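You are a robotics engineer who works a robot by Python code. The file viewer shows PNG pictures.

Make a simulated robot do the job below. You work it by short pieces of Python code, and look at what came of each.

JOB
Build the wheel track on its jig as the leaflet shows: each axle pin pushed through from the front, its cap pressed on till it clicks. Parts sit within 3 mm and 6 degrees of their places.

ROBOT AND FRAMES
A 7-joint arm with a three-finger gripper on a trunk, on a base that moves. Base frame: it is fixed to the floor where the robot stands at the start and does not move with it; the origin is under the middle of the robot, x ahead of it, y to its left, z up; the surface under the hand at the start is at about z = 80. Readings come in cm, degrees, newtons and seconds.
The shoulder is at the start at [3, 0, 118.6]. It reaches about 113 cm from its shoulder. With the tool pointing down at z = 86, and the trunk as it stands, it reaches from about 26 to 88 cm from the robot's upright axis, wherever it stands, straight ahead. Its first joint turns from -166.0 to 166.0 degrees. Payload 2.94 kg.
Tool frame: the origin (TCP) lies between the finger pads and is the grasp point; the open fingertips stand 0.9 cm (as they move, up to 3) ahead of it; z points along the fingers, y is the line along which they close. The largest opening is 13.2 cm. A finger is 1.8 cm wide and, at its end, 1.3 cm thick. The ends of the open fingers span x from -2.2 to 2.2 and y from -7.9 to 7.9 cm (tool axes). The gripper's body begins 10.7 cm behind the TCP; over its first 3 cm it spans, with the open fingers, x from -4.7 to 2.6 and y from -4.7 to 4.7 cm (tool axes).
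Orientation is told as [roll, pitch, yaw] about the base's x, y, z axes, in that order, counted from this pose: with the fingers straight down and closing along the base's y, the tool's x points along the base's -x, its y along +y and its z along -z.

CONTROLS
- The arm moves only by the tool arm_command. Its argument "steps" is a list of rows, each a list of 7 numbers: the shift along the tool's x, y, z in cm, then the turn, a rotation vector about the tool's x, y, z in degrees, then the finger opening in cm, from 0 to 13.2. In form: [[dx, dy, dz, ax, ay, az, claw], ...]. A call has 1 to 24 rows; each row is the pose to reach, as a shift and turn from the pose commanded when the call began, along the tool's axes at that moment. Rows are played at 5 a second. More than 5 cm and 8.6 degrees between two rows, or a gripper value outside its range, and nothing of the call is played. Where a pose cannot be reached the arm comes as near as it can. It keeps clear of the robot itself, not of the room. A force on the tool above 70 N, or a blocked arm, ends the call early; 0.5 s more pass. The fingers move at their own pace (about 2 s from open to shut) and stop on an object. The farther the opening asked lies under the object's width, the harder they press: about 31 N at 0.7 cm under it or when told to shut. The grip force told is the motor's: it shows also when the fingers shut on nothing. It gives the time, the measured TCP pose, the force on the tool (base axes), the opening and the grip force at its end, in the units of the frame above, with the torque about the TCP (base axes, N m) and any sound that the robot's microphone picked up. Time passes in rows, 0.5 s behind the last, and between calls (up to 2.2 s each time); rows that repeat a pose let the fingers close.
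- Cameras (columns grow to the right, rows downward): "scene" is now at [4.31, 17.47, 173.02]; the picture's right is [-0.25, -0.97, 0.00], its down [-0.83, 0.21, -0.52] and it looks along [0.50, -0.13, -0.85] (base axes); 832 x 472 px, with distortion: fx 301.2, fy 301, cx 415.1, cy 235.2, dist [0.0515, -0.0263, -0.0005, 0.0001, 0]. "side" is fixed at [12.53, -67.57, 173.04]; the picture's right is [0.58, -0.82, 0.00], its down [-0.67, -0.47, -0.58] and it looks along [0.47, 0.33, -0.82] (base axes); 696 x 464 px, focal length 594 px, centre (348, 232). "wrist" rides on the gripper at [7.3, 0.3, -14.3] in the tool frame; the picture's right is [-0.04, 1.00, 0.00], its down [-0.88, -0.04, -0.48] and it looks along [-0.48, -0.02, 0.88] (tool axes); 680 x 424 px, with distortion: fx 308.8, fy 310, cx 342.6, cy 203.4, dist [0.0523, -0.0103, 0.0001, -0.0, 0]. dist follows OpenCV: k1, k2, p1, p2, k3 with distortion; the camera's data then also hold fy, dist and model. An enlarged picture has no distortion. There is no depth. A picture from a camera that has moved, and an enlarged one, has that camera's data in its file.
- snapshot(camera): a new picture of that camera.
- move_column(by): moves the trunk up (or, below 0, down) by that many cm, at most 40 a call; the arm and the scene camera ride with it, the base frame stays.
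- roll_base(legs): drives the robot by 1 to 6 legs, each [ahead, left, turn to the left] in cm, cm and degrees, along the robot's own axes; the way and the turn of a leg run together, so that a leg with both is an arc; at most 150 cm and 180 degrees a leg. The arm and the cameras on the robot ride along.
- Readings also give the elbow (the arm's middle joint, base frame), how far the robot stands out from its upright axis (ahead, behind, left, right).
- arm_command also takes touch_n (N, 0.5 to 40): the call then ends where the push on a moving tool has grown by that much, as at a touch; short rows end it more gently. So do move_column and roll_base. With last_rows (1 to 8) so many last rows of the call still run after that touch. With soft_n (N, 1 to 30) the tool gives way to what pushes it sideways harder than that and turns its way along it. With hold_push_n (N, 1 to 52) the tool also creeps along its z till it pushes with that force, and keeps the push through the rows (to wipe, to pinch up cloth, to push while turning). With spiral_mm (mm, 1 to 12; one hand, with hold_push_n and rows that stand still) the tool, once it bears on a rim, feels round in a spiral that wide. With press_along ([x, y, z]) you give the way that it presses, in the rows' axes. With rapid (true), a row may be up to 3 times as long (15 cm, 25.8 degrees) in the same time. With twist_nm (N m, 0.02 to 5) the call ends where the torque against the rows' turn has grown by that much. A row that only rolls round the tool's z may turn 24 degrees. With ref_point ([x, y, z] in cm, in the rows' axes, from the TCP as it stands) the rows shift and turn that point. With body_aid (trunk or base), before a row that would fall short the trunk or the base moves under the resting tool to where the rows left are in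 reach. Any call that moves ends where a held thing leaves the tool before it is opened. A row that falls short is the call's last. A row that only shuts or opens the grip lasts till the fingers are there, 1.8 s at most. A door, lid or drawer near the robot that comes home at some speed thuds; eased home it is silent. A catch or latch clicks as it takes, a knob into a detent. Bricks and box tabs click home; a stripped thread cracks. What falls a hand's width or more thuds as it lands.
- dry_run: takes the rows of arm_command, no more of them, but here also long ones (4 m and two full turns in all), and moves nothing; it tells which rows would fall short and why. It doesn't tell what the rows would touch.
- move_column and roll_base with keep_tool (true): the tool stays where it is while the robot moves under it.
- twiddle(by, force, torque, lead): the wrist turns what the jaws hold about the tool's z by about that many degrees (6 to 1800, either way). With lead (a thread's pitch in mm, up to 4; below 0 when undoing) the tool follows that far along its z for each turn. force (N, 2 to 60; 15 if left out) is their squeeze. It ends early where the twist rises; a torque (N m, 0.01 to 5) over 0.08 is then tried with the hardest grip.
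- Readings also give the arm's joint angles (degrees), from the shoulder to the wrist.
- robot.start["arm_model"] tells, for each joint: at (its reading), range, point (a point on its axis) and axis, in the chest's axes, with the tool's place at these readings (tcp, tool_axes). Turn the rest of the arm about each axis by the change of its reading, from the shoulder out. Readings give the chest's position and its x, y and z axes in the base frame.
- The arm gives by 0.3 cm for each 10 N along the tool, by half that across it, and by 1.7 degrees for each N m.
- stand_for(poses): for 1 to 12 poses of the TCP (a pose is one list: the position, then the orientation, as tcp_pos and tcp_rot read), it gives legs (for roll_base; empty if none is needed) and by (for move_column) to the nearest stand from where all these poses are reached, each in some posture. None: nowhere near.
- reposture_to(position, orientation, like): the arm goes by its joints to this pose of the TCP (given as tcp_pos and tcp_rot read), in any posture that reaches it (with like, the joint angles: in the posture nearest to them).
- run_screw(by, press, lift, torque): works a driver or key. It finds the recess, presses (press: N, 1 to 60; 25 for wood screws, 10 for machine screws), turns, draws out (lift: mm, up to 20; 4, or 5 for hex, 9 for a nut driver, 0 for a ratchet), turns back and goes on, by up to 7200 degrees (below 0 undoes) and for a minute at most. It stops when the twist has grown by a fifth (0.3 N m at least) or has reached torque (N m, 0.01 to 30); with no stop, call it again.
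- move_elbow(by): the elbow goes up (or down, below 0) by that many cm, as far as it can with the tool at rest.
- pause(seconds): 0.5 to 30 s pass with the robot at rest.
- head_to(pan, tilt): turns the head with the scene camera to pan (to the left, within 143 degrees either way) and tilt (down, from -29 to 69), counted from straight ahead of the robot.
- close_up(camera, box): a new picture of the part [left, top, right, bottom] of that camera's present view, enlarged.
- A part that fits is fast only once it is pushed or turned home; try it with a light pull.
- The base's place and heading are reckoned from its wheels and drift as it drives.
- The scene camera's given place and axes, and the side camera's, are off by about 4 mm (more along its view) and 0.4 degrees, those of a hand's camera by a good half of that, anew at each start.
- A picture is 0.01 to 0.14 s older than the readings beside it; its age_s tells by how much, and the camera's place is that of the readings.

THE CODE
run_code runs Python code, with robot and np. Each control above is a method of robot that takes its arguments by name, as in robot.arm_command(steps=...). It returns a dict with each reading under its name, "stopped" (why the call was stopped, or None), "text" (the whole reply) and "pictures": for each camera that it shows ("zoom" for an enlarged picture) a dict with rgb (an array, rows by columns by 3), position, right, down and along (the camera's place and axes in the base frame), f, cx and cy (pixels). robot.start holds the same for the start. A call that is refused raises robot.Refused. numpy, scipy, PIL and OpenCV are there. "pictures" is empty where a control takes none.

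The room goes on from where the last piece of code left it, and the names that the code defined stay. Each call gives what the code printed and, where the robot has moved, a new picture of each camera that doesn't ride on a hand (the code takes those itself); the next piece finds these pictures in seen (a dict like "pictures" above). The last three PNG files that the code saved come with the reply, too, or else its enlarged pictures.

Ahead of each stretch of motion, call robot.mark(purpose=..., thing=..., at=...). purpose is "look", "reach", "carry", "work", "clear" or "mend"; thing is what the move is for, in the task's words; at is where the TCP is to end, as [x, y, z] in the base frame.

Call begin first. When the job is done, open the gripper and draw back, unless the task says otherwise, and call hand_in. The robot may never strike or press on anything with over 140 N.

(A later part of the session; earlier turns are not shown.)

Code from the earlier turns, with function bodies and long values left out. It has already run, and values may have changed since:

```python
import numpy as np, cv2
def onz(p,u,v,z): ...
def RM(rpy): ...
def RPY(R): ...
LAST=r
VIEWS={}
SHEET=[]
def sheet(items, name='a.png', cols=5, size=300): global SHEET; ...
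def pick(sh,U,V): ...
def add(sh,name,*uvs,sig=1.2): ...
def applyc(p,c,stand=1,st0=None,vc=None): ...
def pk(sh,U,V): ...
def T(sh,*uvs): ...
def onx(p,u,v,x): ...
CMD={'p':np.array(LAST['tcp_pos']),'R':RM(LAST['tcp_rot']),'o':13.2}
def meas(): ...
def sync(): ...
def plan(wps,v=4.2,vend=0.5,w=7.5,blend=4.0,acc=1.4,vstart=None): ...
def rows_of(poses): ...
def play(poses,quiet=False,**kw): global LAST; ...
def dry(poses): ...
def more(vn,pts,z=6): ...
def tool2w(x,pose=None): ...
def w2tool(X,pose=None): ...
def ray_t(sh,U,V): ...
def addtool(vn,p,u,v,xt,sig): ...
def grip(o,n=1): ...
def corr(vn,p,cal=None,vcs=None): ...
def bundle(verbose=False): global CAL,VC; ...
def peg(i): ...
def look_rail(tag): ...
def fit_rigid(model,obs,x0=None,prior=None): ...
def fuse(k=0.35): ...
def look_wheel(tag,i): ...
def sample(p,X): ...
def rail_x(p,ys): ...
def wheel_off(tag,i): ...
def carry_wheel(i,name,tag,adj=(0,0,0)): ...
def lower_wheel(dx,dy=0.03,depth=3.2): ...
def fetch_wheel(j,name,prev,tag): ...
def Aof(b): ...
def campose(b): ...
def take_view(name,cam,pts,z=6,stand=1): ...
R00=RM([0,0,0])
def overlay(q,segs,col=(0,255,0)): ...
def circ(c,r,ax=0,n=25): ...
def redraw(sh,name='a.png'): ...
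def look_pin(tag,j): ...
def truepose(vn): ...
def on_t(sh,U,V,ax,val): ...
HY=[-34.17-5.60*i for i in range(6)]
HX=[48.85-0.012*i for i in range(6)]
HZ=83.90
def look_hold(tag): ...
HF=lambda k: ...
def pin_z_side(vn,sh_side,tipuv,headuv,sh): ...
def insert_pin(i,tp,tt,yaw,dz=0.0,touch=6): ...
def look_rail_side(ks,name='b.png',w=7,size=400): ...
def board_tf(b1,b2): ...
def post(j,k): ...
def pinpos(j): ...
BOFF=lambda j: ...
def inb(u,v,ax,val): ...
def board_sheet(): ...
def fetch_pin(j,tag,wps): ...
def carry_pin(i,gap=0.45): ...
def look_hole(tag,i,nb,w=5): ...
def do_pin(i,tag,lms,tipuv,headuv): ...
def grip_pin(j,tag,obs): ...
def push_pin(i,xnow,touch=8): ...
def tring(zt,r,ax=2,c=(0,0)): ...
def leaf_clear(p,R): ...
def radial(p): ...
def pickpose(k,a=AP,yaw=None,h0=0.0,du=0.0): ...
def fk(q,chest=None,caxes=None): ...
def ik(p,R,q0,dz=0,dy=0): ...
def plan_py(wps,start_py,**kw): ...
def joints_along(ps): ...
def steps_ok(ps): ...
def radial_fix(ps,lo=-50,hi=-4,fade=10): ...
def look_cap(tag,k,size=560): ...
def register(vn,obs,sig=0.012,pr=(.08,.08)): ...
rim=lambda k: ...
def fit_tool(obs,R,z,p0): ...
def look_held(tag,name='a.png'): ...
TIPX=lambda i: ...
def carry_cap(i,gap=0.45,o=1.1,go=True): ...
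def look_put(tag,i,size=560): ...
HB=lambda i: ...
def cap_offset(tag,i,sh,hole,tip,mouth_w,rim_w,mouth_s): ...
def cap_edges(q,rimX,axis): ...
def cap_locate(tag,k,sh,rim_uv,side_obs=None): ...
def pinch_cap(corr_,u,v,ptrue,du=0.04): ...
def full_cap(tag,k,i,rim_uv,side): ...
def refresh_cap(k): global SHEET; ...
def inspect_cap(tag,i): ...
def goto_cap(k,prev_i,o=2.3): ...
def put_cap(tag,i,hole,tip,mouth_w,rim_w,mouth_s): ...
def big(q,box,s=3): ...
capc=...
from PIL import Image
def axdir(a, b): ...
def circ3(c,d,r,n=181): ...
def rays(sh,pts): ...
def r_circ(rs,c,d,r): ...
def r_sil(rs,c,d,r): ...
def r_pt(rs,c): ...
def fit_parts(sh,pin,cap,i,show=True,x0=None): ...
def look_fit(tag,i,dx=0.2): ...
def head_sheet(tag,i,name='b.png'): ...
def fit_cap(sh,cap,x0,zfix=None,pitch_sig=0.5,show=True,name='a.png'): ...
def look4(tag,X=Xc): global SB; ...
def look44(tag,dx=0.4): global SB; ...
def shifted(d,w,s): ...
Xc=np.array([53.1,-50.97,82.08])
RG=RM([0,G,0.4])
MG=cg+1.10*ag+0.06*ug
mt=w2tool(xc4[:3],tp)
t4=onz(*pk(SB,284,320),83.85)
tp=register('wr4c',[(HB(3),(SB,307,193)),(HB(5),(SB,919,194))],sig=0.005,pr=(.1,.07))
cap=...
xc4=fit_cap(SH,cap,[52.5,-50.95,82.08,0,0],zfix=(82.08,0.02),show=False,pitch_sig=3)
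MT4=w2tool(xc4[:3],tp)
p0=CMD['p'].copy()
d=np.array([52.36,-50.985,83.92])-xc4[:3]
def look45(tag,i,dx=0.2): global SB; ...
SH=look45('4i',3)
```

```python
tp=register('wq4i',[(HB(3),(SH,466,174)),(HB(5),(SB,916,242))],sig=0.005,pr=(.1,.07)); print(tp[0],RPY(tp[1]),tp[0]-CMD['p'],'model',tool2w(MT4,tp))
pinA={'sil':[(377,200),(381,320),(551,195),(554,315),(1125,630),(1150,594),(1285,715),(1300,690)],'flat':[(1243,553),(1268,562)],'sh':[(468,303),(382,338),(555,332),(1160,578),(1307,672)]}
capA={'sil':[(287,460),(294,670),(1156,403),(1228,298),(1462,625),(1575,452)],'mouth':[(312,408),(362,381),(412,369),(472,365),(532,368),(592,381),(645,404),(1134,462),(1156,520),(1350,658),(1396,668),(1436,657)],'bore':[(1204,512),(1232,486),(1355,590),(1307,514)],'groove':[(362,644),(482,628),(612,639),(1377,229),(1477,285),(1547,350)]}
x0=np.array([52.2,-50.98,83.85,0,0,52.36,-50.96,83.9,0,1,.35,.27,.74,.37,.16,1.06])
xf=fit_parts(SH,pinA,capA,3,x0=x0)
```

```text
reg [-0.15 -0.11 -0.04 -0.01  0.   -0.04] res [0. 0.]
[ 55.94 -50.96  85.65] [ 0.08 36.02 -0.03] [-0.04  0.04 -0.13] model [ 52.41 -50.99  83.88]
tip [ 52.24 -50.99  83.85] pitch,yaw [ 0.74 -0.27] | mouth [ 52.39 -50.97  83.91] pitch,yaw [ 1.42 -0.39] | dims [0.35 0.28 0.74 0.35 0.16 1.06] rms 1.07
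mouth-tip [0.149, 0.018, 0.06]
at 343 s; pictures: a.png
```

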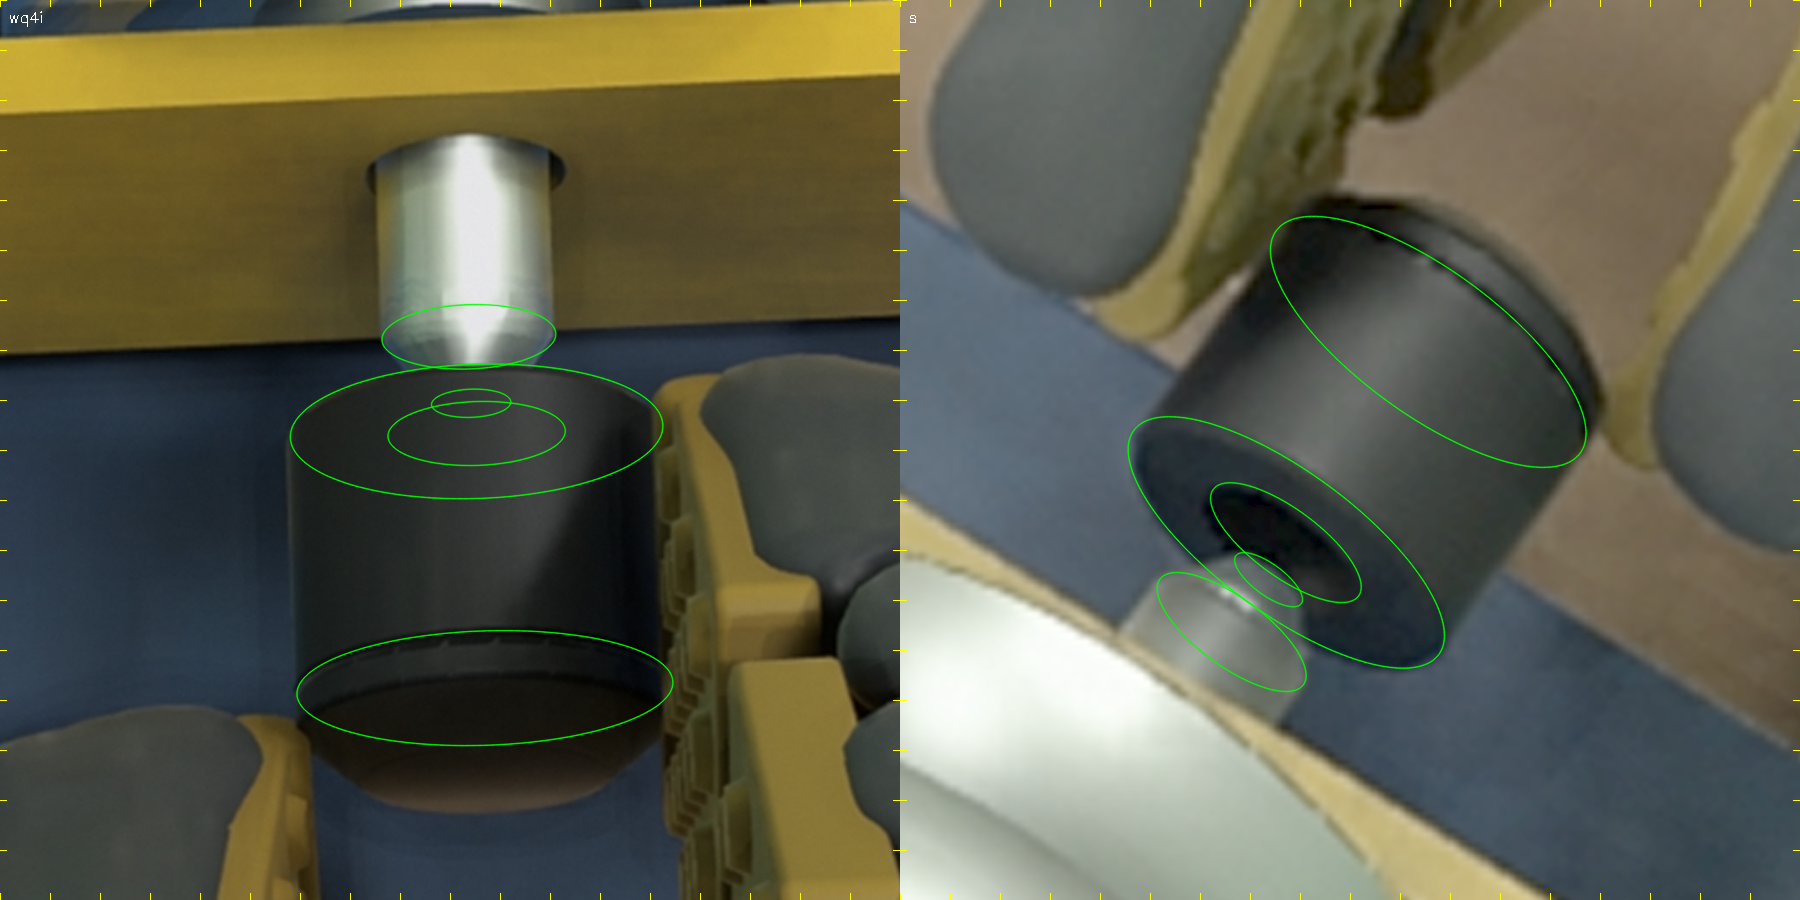

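```python
p0=CMD['p'].copy()
robot.mark(purpose='work',thing='cap',at=list(p0+[-0.95,0,0]))
r=play([(p0+[-0.94,-0.02,0.02],RG,1.1)])
SH=look45('4j',3,dx=-0.3)
```

```text
t 344.0 pos [54.91, -51.04, 85.66] rot [0.1, 35.9, 0.0] F [0.7, -0.5, 0.2] T [0.03, -0.01, 0.04] op 1.46 gf 14.1 | None ["joints allow a turn about the tool's z of: [190.0, -150.0]"]
   n 1 err [-0.12 -0.02 -0.14] [ 0.08 -0.1  -0.46] J [23.0, 51.9, 24.1, 58.5, -13.3, 79.2, -16.4]
cam pose [ 55.02 -50.94  85.67] [-0.1  35.99 -0.11]
at 344 s; pictures: scene, side, b.png, a.png
```

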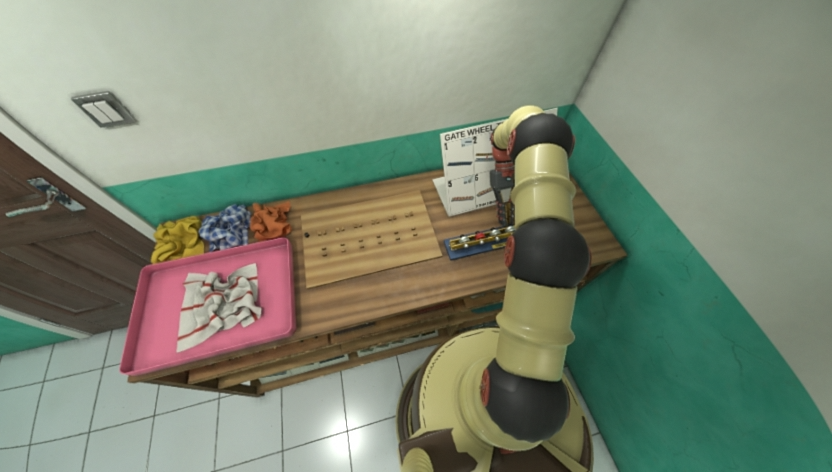

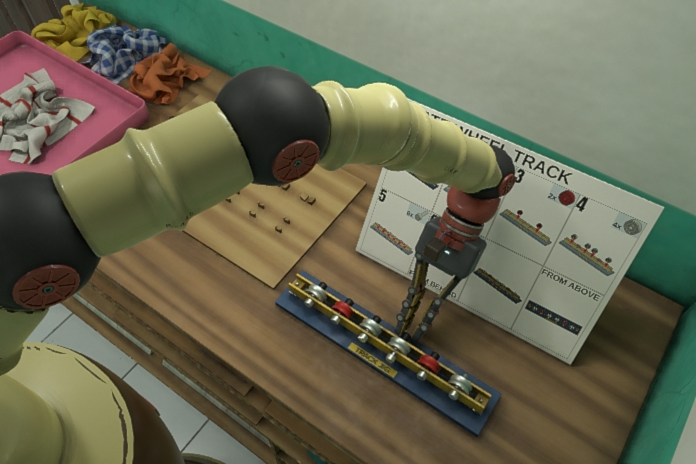

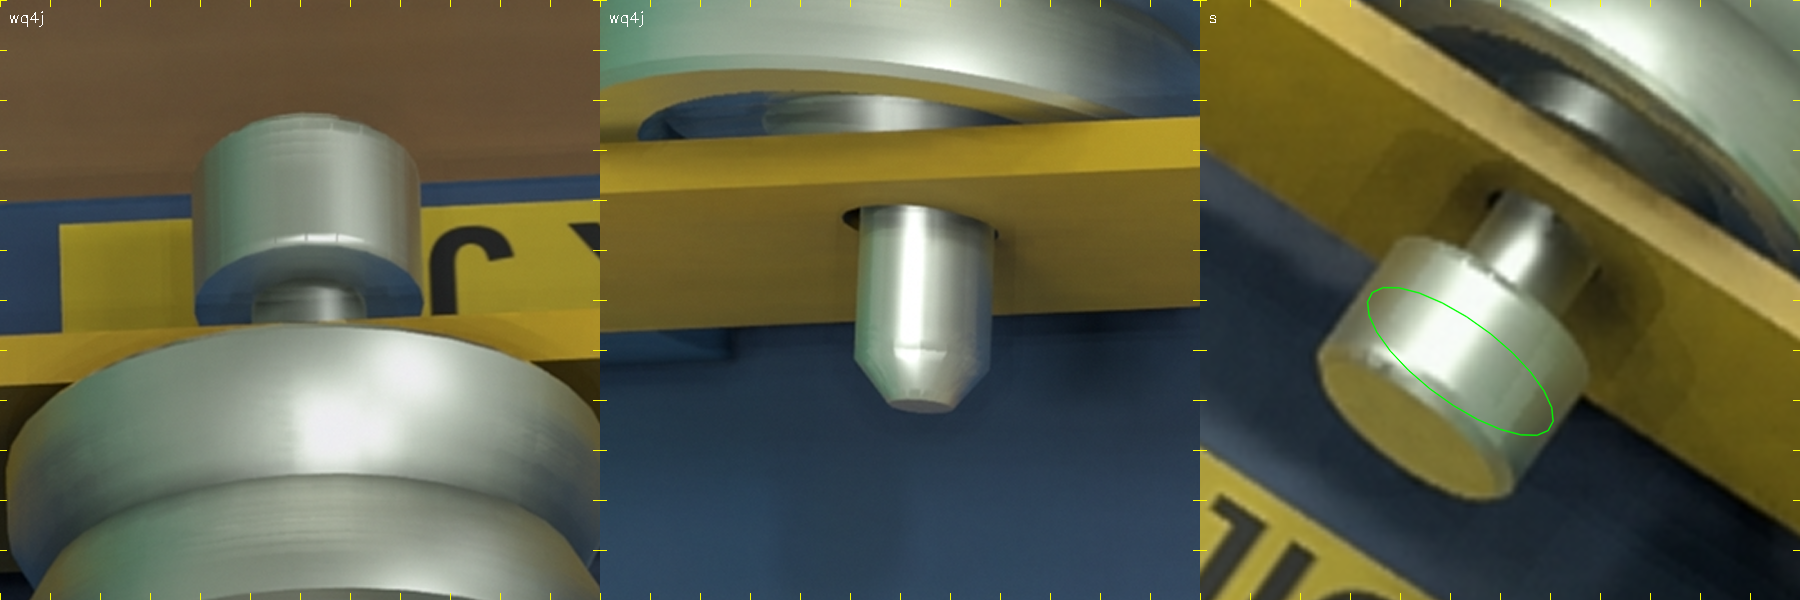

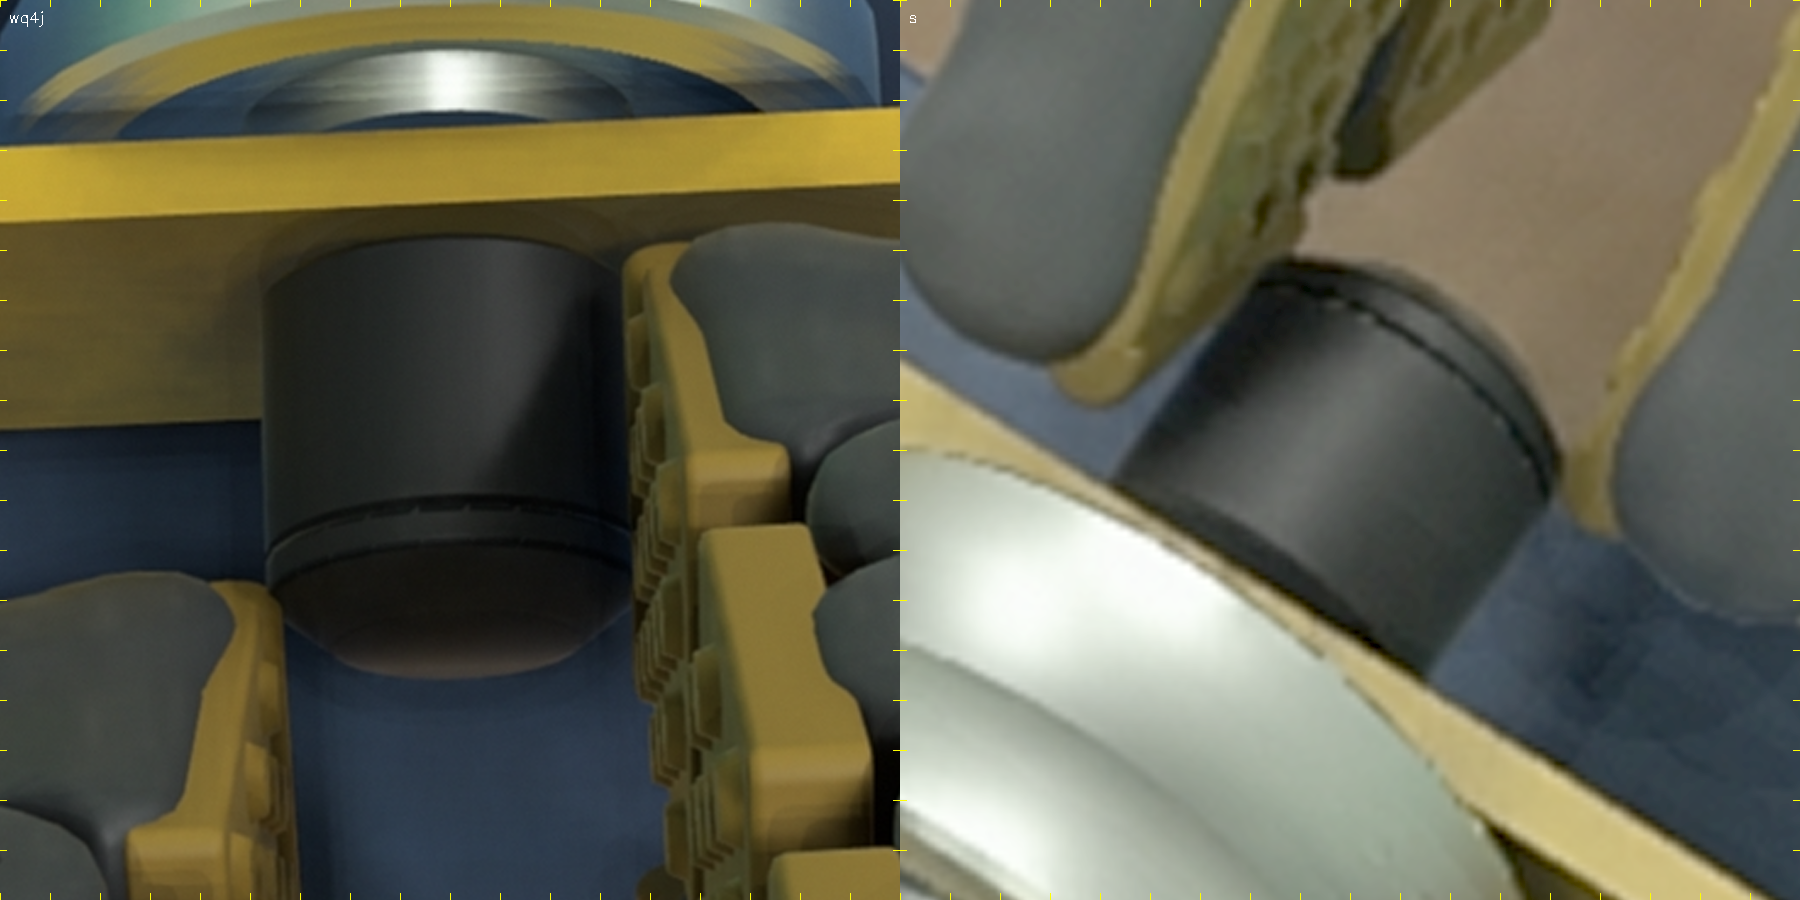

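```python
tp=register('wq4j',[(HB(5),(SB,921,226))],sig=0.005,pr=(.1,.07)); print(tp[0],RPY(tp[1]),tp[0]-CMD['p'],'model',tool2w(MT4,tp))
cap={'sil':[(262,330),(266,540),(1130,462),(1200,358),(1440,652),(1535,515)],'mouth':[(287,275),(337,248),(387,237),(447,233),(507,236),(567,248),(615,270)],'groove':[(337,511),(457,495),(587,506),(1337,291),(1437,347),(1507,412)]}
xc=fit_cap(SH,cap,[51.45,-50.98,83.92,1,0],pitch_sig=3,show=False)
print('head face centre (side) on z 83.85',onz(*pk(SB,1412,428),83.85),' wrist top-apex on z 84.5',onz(*pk(SB,305,113),84.49))
print('earlier', VIEWS['wq4i']['pos'])
more('wq4j',{'hub':np.array([HX[3]+1.2,HY[3],85])},z=4); more('s',{'hub%d'%k:np.array([HX[k]+0.4,HY[k],HZ]) for k in (0,2,3,5)},z=6)
sh=sheet([('s','hub%d'%k,np.array([HX[k]+0.4,HY[k],HZ]),3.2) for k in (0,2,3,5)],'a.png',cols=4,size=450)
```

```text
reg [-0.03 -0.07  0.06 -0.01  0.   -0.  ] res [0.]
[ 55.   -51.02  85.72] [-0.11 35.99 -0.11] [-0.04  0.   -0.07] model [ 51.47 -51.05  83.96]
mouth [51.517, -51.035, 84.079] pitch,yaw [4.01 0.07] rms 1.28 sd [0.008, 0.006, 0.012, 0.763, 0.421]
head face centre (side) on z 83.85 [ 47.35 -50.97  83.85]  wrist top-apex on z 84.5 [ 47.41 -50.96  84.49]
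earlier [ 56.08 -50.85  85.69]
at 344 s; pictures: a.png
```

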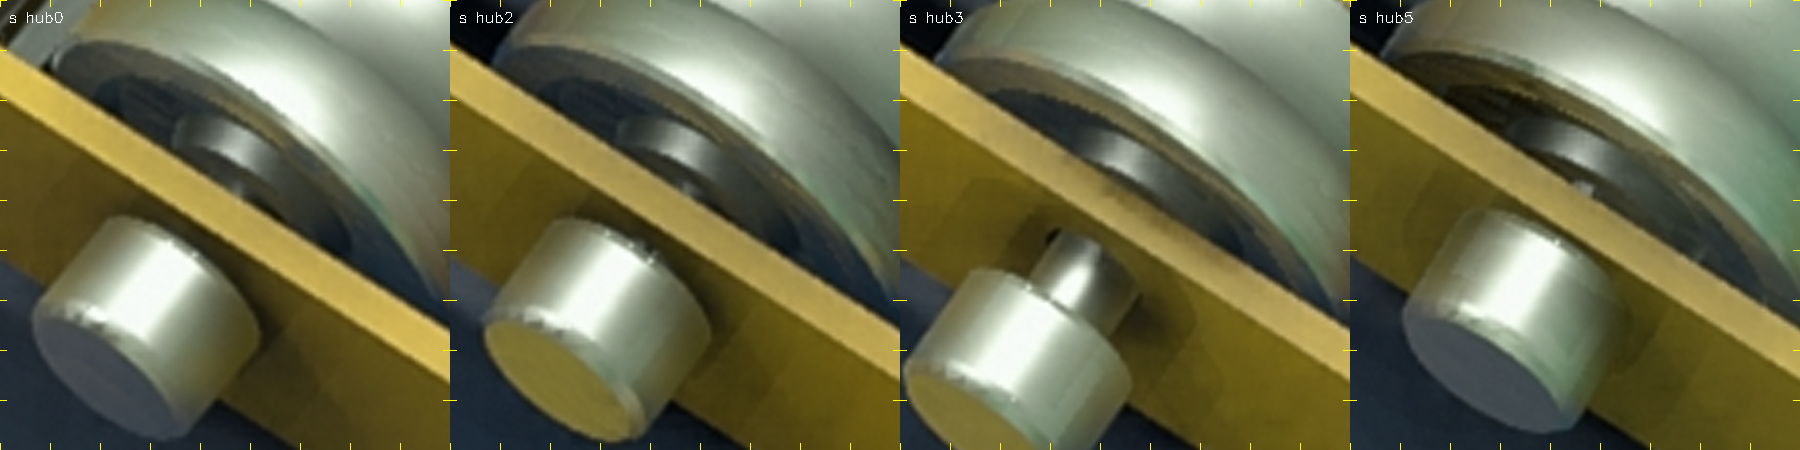

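```python
p0=CMD['p'].copy()
robot.mark(purpose='mend',thing='axle pin',at=list(p0+[0.6,0,0]))
r=play([(p0+[0.25,0,0.03],RG,1.1),(p0+[0.6,0,0.03],RG,1.1)])
SH=look45('4k',3,dx=-0.2)
```

```text
t 344.7 pos [55.48, -50.97, 85.79] rot [0.1, 36.1, 0.0] F [0.7, 0.1, -0.5] T [0.0, 0.04, 0.04] op 1.46 gf 14.3 | None ["joints allow a turn about the tool's z of: [190.0, -150.0]"]
   n 2 err [-0.15  0.05 -0.04] [ 0.08  0.1  -0.46] J [22.8, 52.9, 23.5, 57.3, -13.2, 80.1, -16.5]
cam pose [ 55.6  -51.07  85.81] [ 0.12 36.27  0.11]
at 345 s; pictures: scene, side, b.png, a.png
```

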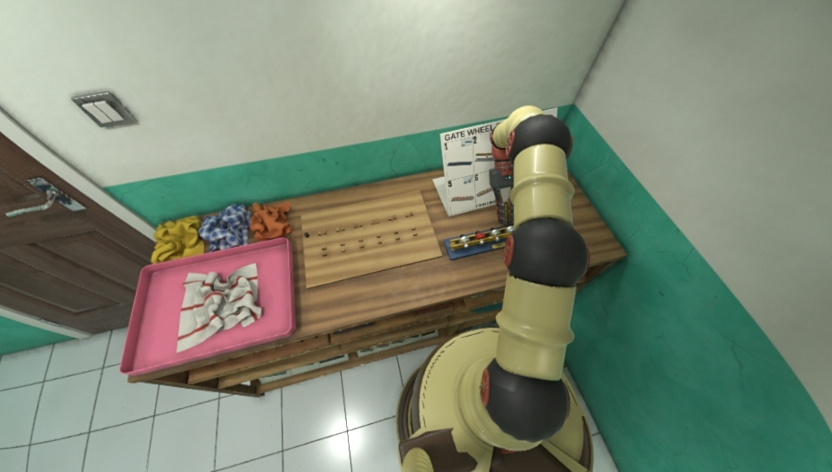

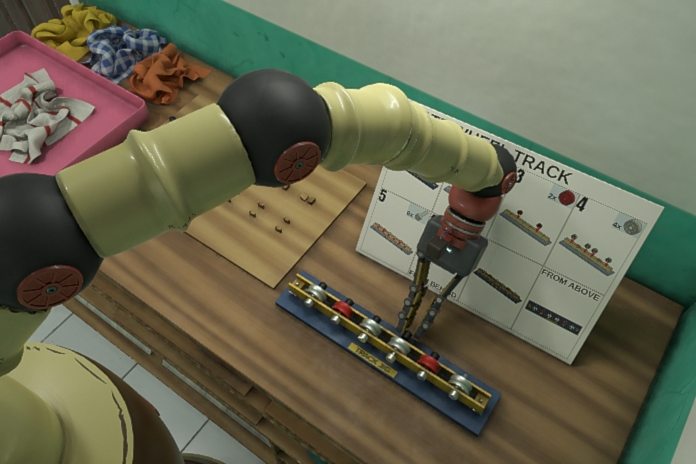

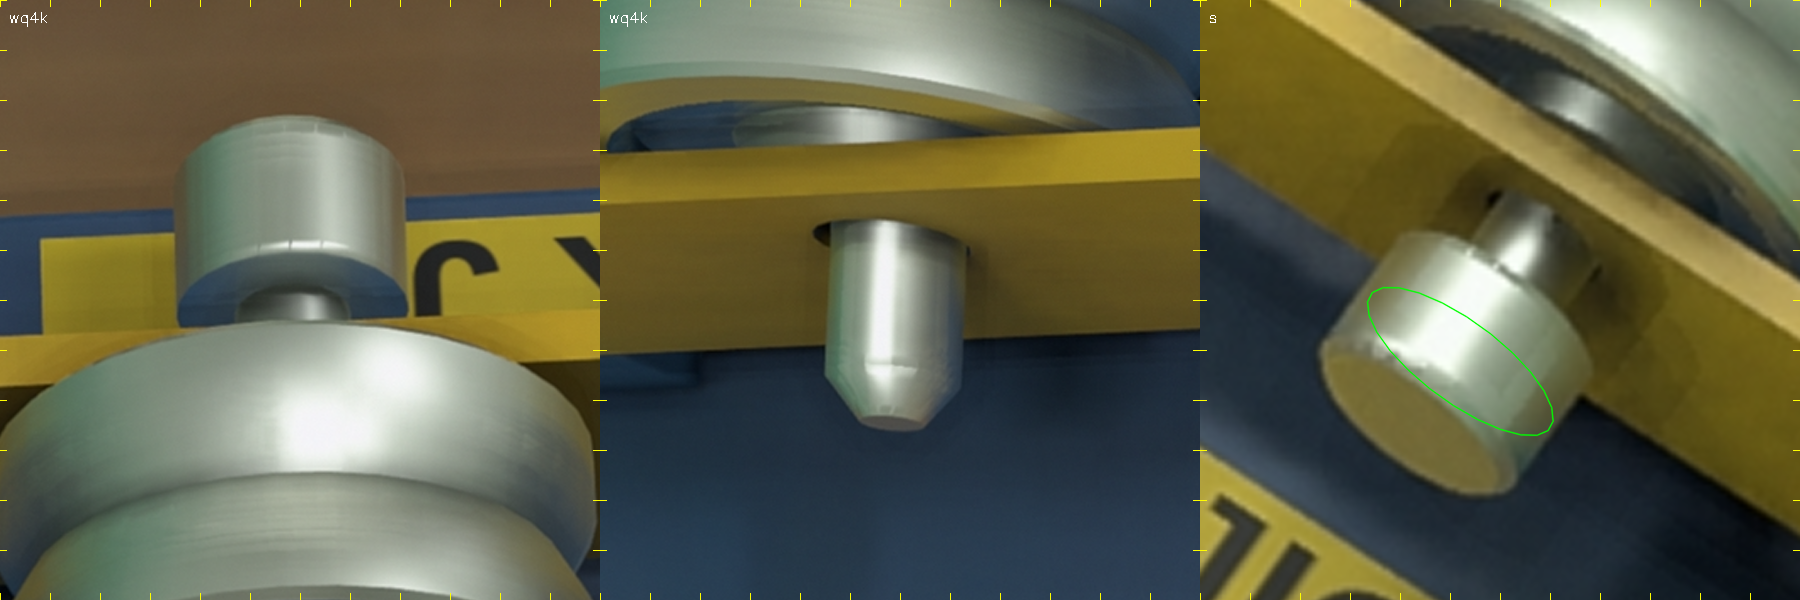

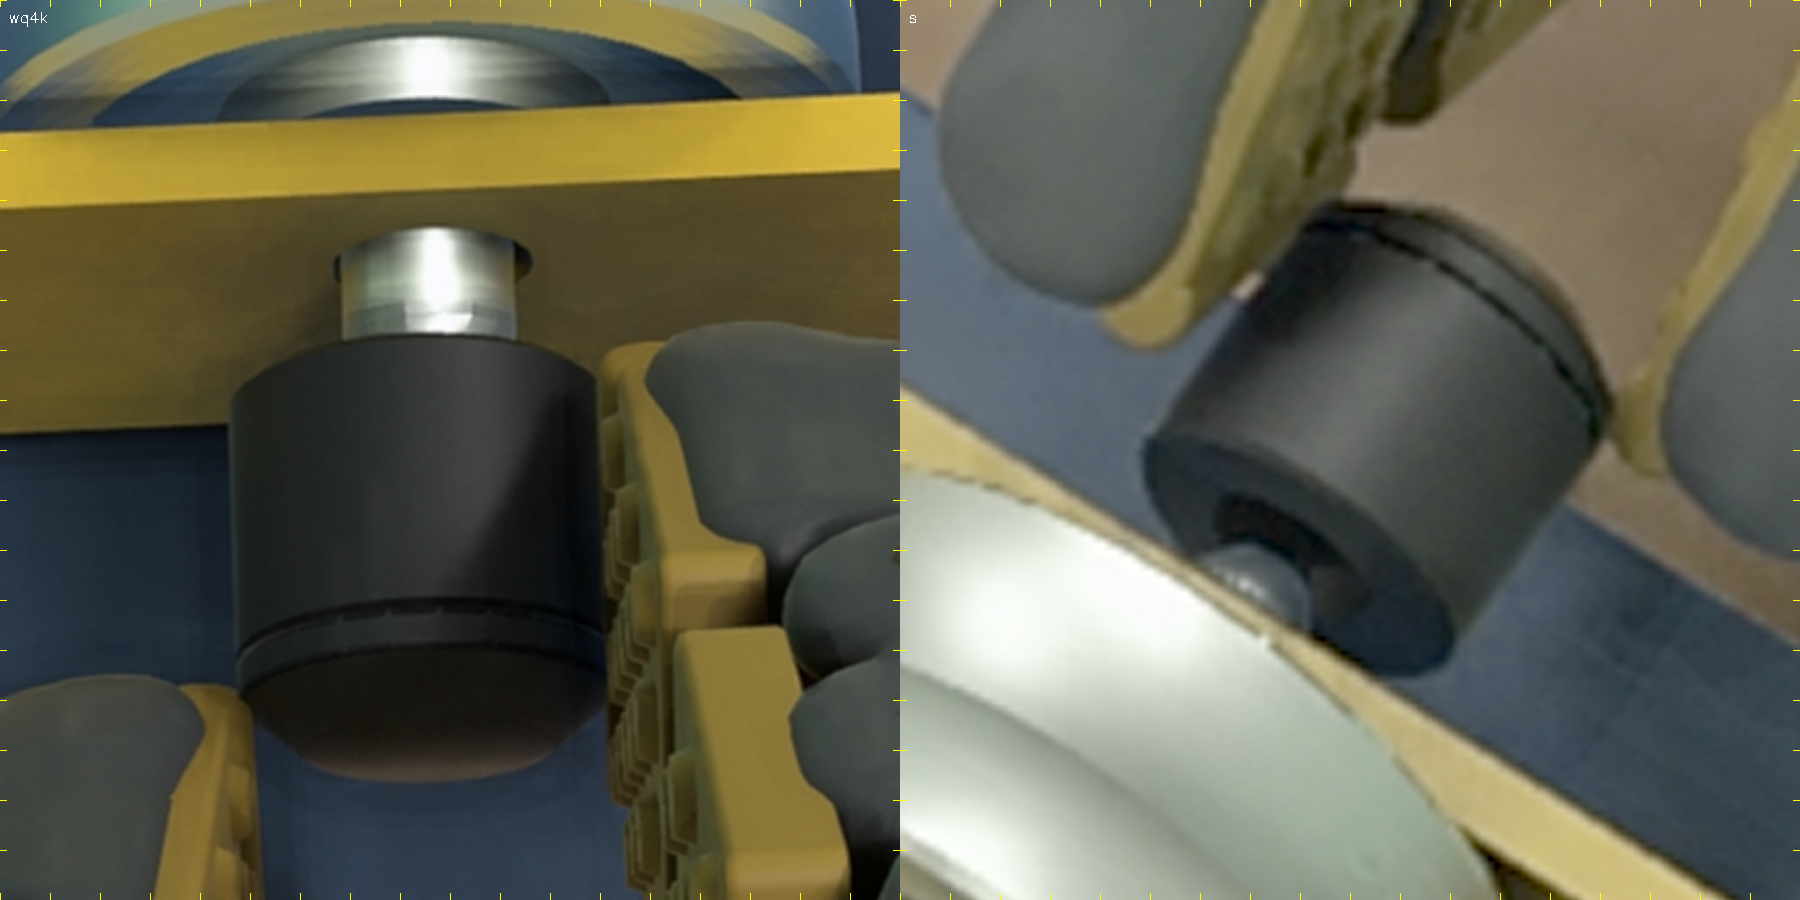

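```python
i=3;o=1.1;p0=CMD['p'].copy()
front=np.array([44.65,HY[i]-1.4,85.99])
wps=[(p0+[0.5,0,0.5],RG,o),(p0+[0.6,0,2.2],RG,o),(np.array([53.7,HY[i]-0.3,91.6]),RM([0,27,0]),o),(np.array([45.2,HY[i]-1.3,91.6]),RM([0,4,0]),o),(front+[-0.25,0,2.0],R00,o),(front,R00,o)]
ps=plan(wps,v=3.3,w=6.8,vend=0.8,acc=0.9,vstart=0.6,blend=2.5)
ps+=[(np.array([x,front[1],front[2]+z]),R00,o) for x,z in ((45.15,0),(45.55,0.03),(45.85,0.05),(46.03,0.05))]
for p,R,_ in ps: print(p,RPY(R),[tuple(map(float,(p+R@c)[[0,2]].round(1))) for c in capc])
print(steps_ok(ps))
lo=[(p+R@c) for p,R,_ in ps for c in capc]; assert all(not(48.6<q[0]<51.5 and q[2]<86.4) for q in lo)
robot.mark(purpose='mend',thing='axle pin',at=[HX[3]-3.14,HY[3]-1.4,86.0])
r=play(ps)
take_view('cf4e','scene',{'p4':HF(3)})
sh=sheet([('cf4e','p4',HF(3),8),('cf4b','p4',HF(3),8)],'a.png',cols=2,size=500)
```

```text
[ 56.02 -51.02  86.25] [ 0.  36.   0.4] [(52.4, 83.6), (53.7, 83.6), (56.1, 82.6), (52.5, 85.2)]
[ 56.17 -51.02  87.62] [-0.   35.87  0.39] [(52.5, 84.9), (53.9, 85.0), (56.2, 83.9), (52.7, 86.5)]
[ 55.13 -51.13  89.58] [-0.01 32.09  0.22] [(51.7, 86.7), (53.0, 86.8), (55.4, 85.9), (51.7, 88.3)]
[ 53.13 -51.34  91.39] [-0.   25.59  0.02] [(50.0, 88.1), (51.4, 88.4), (53.8, 87.8), (49.9, 89.7)]
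[ 50.77 -51.61  91.6 ] [ 0.   19.07  0.  ] [(48.1, 88.0), (49.4, 88.4), (51.9, 88.1), (47.7, 89.5)]
[ 48.36 -51.9   91.6 ] [ 0.   12.54  0.  ] [(46.1, 87.7), (47.3, 88.2), (49.9, 88.2), (45.6, 89.2)]
[ 46.   -52.18  91.5 ] [0.   6.12 0.  ] [(44.2, 87.4), (45.3, 88.0), (47.9, 88.3), (43.5, 88.8)]
[ 44.86 -52.31  90.03] [0.   2.28 0.  ] [(43.3, 85.8), (44.4, 86.5), (46.9, 87.0), (42.5, 87.2)]
[ 44.49 -52.36  88.11] [0.   0.34 0.  ] [(43.1, 83.8), (44.2, 84.6), (46.7, 85.1), (42.3, 85.2)]
[ 44.55 -52.37  86.75] [0. 0. 0.] [(43.2, 82.4), (44.3, 83.2), (46.8, 83.8), (42.4, 83.8)]
[ 44.65 -52.37  85.99] [0. 0. 0.] [(43.3, 81.7), (44.4, 82.5), (46.8, 83.0), (42.4, 83.0)]
[ 45.15 -52.37  85.99] [0. 0. 0.] [(43.8, 81.7), (44.9, 82.5), (47.4, 83.0), (42.9, 83.0)]
[ 45.55 -52.37  86.02] [0. 0. 0.] [(44.2, 81.7), (45.3, 82.5), (47.8, 83.1), (43.3, 83.1)]
[ 45.85 -52.37  86.04] [0. 0. 0.] [(44.5, 81.7), (45.6, 82.5), (48.1, 83.1), (43.6, 83.1)]
[ 46.03 -52.37  86.04] [0. 0. 0.] [(44.6, 81.7), (45.7, 82.5), (48.2, 83.1), (43.8, 83.1)]
(np.float64(2.71), np.float64(6.52))
t 347.8 pos [45.77, -52.28, 86.04] rot [0.0, 0.0, -0.4] F [-1.9, -1.1, 0.8] T [-0.01, 0.07, 0.06] op 1.46 gf 14.0 | None ["joints allow a turn about the tool's z of: [200.0, -130.0]"]
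   n 15 err [-0.26  0.09  0.  ] [ 0.   0.  -0.4] J [35.0, 18.0, 42.3, 91.5, 0.3, 27.8, -34.9]
at 348 s; pictures: scene, side, a.png
```

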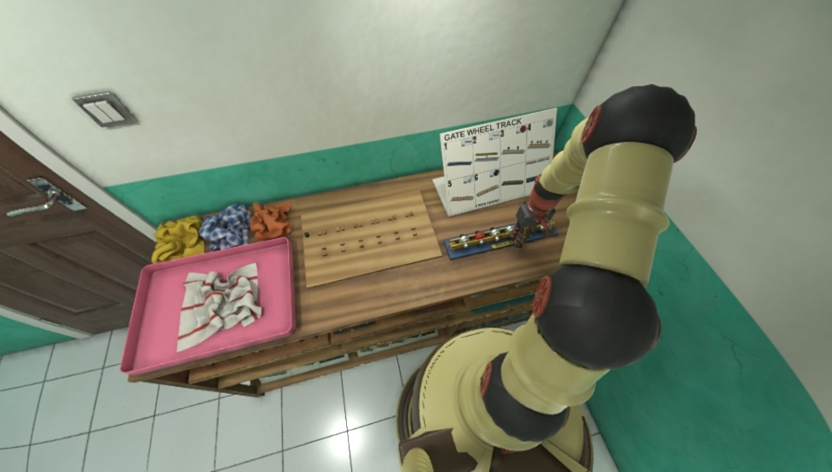

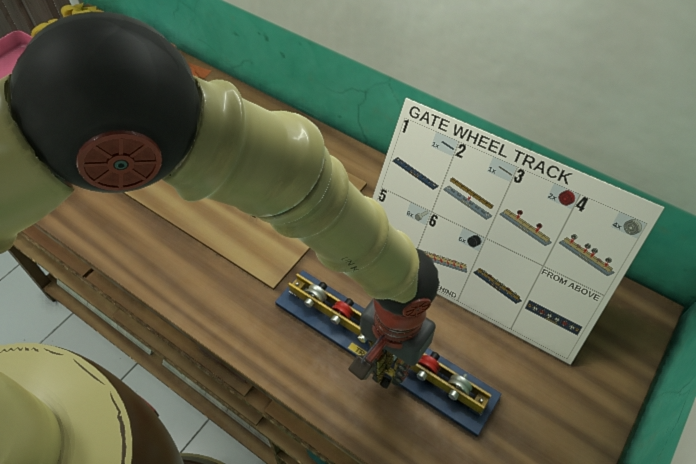

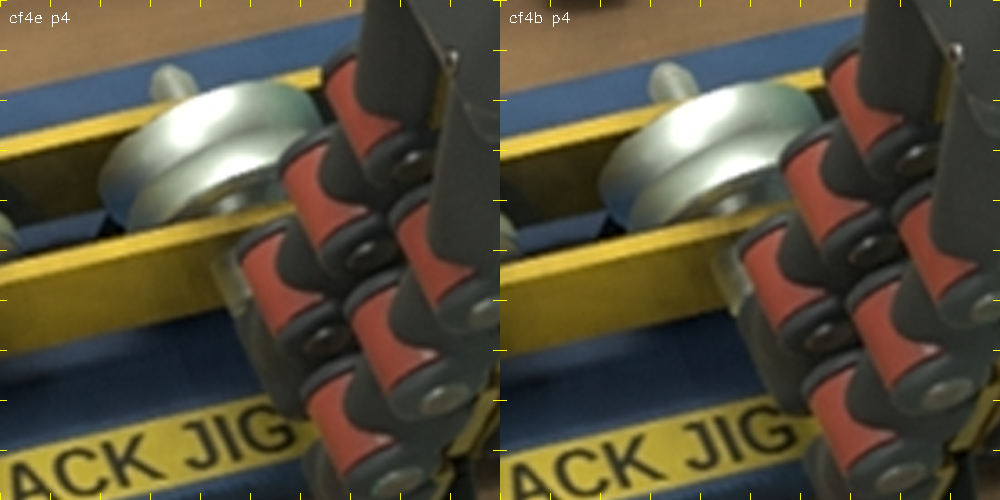

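```python
p0=CMD['p'].copy(); o=1.1
pre=np.array([56.07,-50.98,85.72])
wps=[(p0+[-1.0,0,0.2],R00,o),(p0+[-1.3,0,3.0],R00,o),(np.array([45.6,-52.2,91.6]),RM([0,5,0]),o),(np.array([54.8,-51.1,91.6]),RM([0,30,0]),o),(pre+[0.6,0,2.2],RG,o),(pre+[0.5,0,0],RG,o),(pre,RG,o)]
ps=plan(wps,v=3.4,w=6.8,vend=0.2,acc=0.8,vstart=0.6,blend=2.5)
for p,R,_ in ps: print(p,RPY(R),[tuple(map(float,(p+R@c)[[0,2]].round(1))) for c in capc],round(leaf_clear(p,R),1))
lo=[(p+R@c) for p,R,_ in ps for c in capc]; assert all(not(48.6<q[0]<51.5 and q[2]<86.4) for q in lo)
robot.mark(purpose='carry',thing='cap',at=list(pre))
r=play(ps)
SH=look45('4l',3)
```

```text
[ 45.47 -52.37  86.15] [0. 0. 0.] [(44.1, 81.9), (45.2, 82.7), (47.7, 83.2), (43.3, 83.2)] 20.5
[ 44.93 -52.37  87.13] [0. 0. 0.] [(43.5, 82.8), (44.6, 83.6), (47.1, 84.2), (42.7, 84.2)] 21.5
[ 44.9  -52.34  89.21] [0.   0.81 0.  ] [(43.5, 84.9), (44.6, 85.7), (47.1, 86.2), (42.7, 86.3)] 22.4
[ 45.94 -52.16  91.43] [0.   5.74 0.  ] [(44.1, 87.3), (45.3, 88.0), (47.8, 88.3), (43.5, 88.7)] 21.6
[ 48.26 -51.88  91.6 ] [ 0.   12.23  0.  ] [(46.0, 87.7), (47.2, 88.2), (49.8, 88.3), (45.5, 89.2)] 18.4
[ 50.66 -51.6   91.6 ] [ 0.   18.75  0.  ] [(48.0, 88.0), (49.3, 88.4), (51.8, 88.1), (47.6, 89.5)] 15.0
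[ 53.06 -51.31  91.6 ] [ 0.   25.26  0.  ] [(50.0, 88.3), (51.3, 88.6), (53.8, 88.0), (49.8, 89.9)] 11.6
[ 54.95 -51.1   90.89] [-0.   30.57  0.08] [(51.6, 87.9), (52.9, 88.0), (55.3, 87.2), (51.6, 89.5)] 8.6
[ 56.09 -51.02  89.06] [-0.01 34.13  0.27] [(52.5, 86.3), (53.9, 86.3), (56.2, 85.4), (52.6, 87.9)] 5.3
[ 56.61 -50.98  87.4 ] [-0.   35.89  0.39] [(53.0, 84.7), (54.3, 84.7), (56.7, 83.7), (53.1, 86.3)] 3.2
[ 56.59 -50.98  86.14] [ 0.  36.   0.4] [(52.9, 83.5), (54.3, 83.5), (56.6, 82.5), (53.1, 85.0)] 2.5
[ 56.26 -50.98  85.72] [ 0.  36.   0.4] [(52.6, 83.1), (54.0, 83.1), (56.3, 82.0), (52.7, 84.6)] 2.6
[ 56.07 -50.98  85.72] [ 0.  36.   0.4] [(52.4, 83.1), (53.8, 83.1), (56.1, 82.0), (52.5, 84.6)] 2.8
t 349.3 pos [45.46, -52.23, 90.96] rot [0.2, 4.3, -0.3] F [0.1, 0.3, 0.3] T [0.0, -0.02, 0.0] op 2.49 gf 0.1 | stopped in row 6: the held thing left the tool; the commanded pose is now the measured one ["joints allow a turn about the tool's z of: [200.0, -140.0]", 'stopped in row 6: the held thing left the tool; the commanded pose is now the measured one']
   n 13 err [-10.61  -1.25   5.24] [  0.22 -31.7   -0.75] J [33.8, 15.7, 38.8, 91.7, -3.6, 37.3, -30.4]
cam pose [ 45.68 -52.08  90.87] [ 0.02  4.32 -0.26]
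at 350 s; pictures: scene, side, b.png, a.png
```

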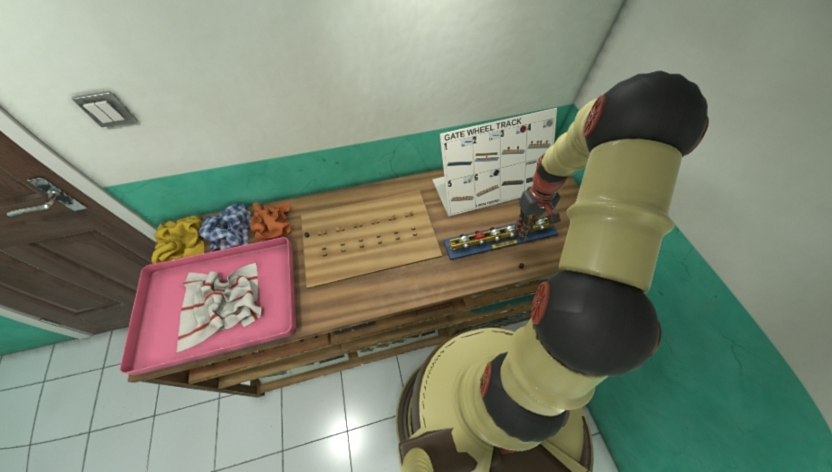

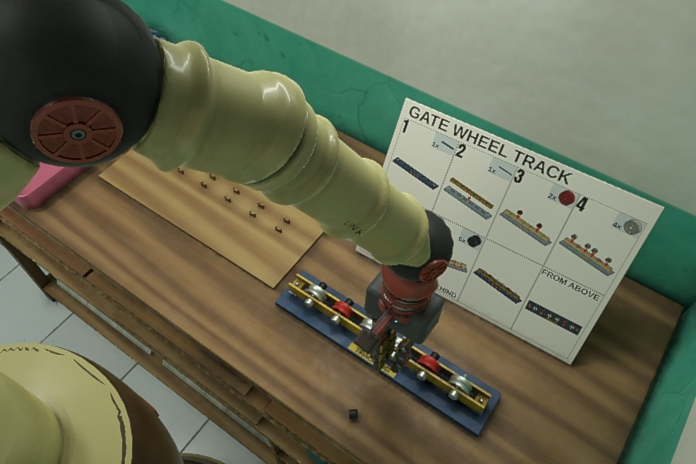

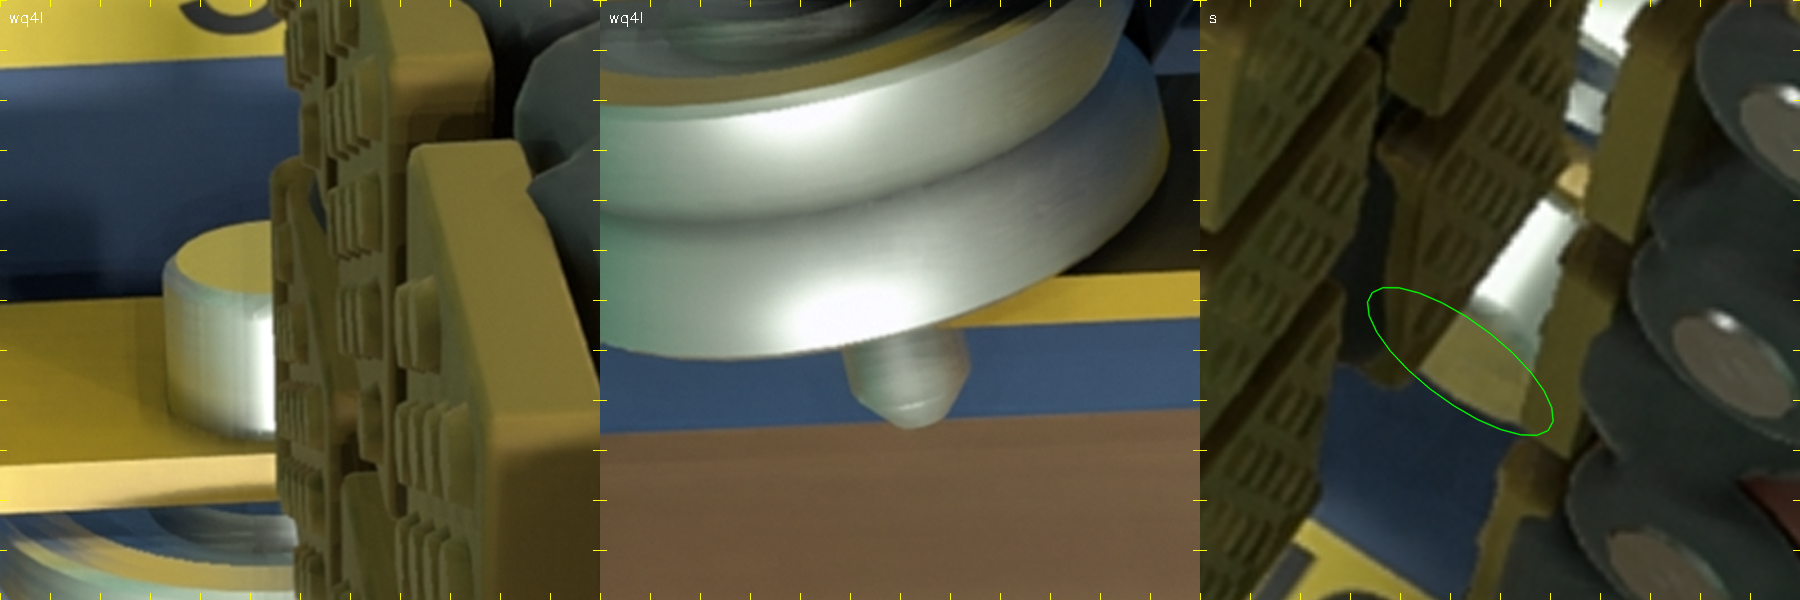

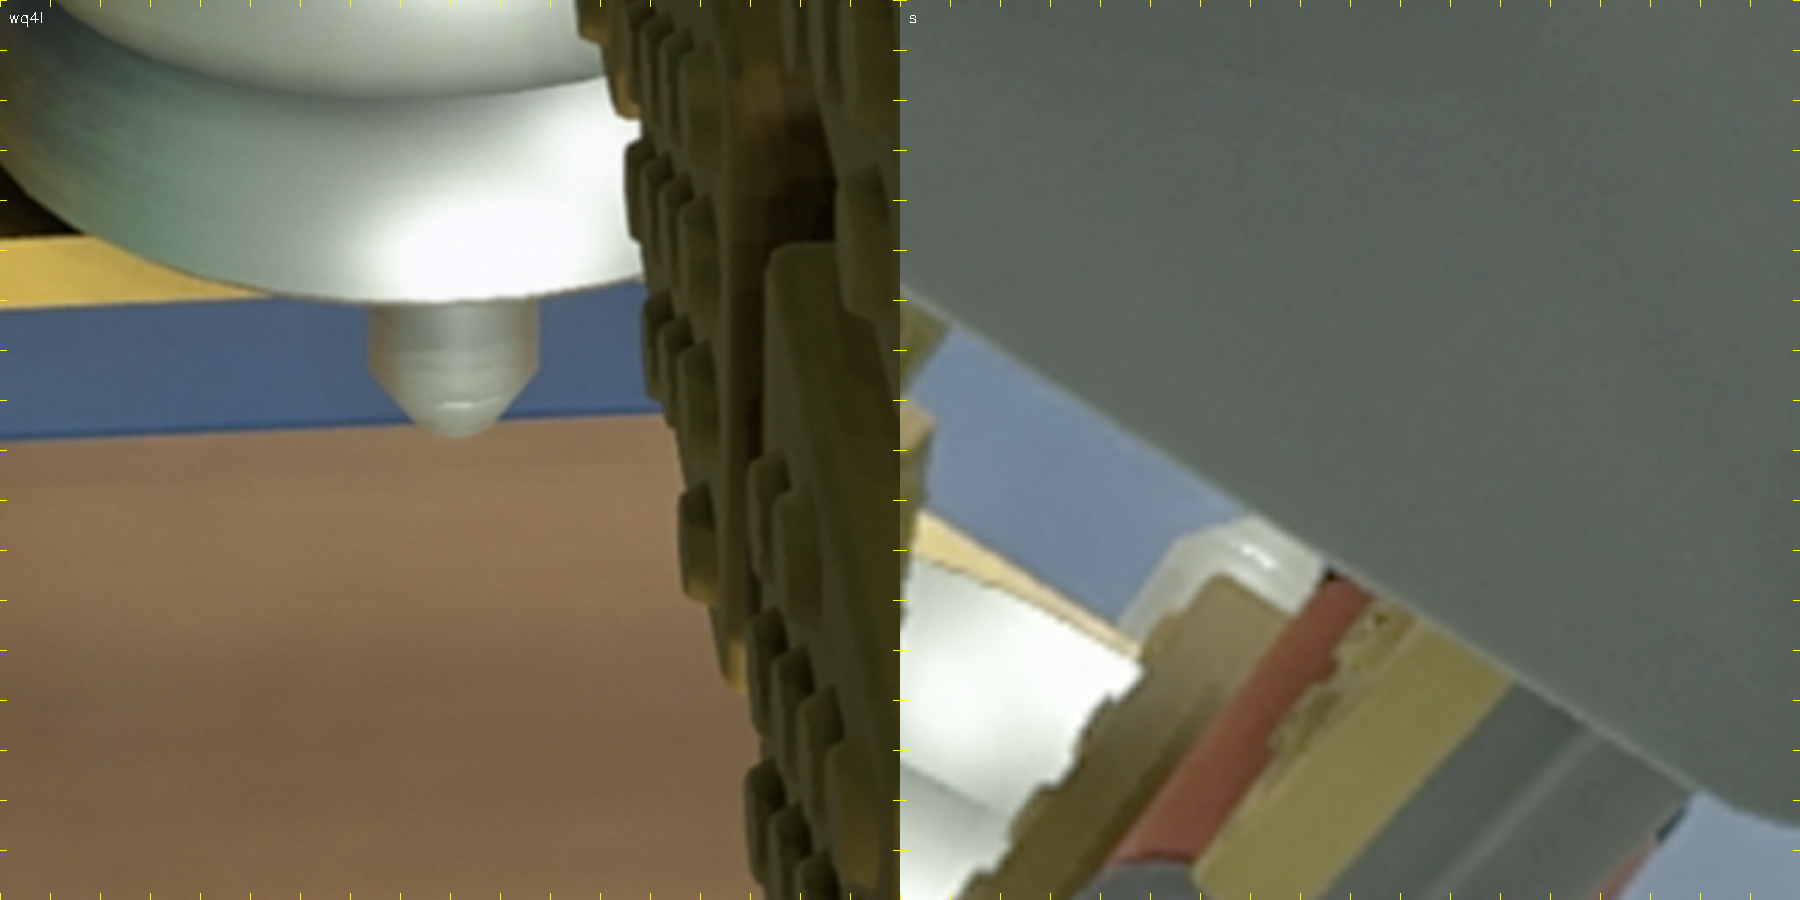

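```python
print(LAST['text'])
Xc=onz(corr('s',VIEWS['s']['base']),353,415,80.72); print(Xc)
V=take_view('wf5','wrist',{'fc':Xc},z=6); more('s',{'fc':Xc},z=6); take_view('cf5','scene',{'fc':Xc})
SH=sheet([('wf5','fc',Xc,4),('s','fc',Xc,4),('cf5','fc',Xc,4)],'a.png',cols=3,size=600)
Image.fromarray(V['base']['rgb']).save('b.png')
```

```text
clock: 349.3
tcp_pos: [45.46, -52.23, 90.96]
tcp_rot: [0.2, 4.3, -0.3]
ft_force: [0.1, 0.3, 0.3]
wrist_torque: [0.0, -0.02, 0.0]
opening: 2.49
gripper_force: 0.1
joint angles: [33.8, 15.7, 38.8, 91.7, -3.6, 37.3, -30.4]
elbow: [25.15, -37.4, 150.04]
joints allow a turn about the tool's z of: [200.0, -140.0]
trunk travel left (down, up): [-25.2, 28.8]
robot x, y, heading: [-0.03, -22.83, -0.1]
stands out: [54.0, 27.0, 27.2, 35.9]
chest position: [0.34, -22.8, 118.71]
chest axes: [[1.0, 0.0015, -0.0022], [-0.0015, 1.0, 0.0014], [0.0022, -0.0014, 1.0]]
head pan, tilt: [-14.3, 58.5]
stopped in row 6: the held thing left the tool; the commanded pose is now the measured one
[ 37.71 -50.69  80.72]
at 350 s; pictures: a.png, b.png
```

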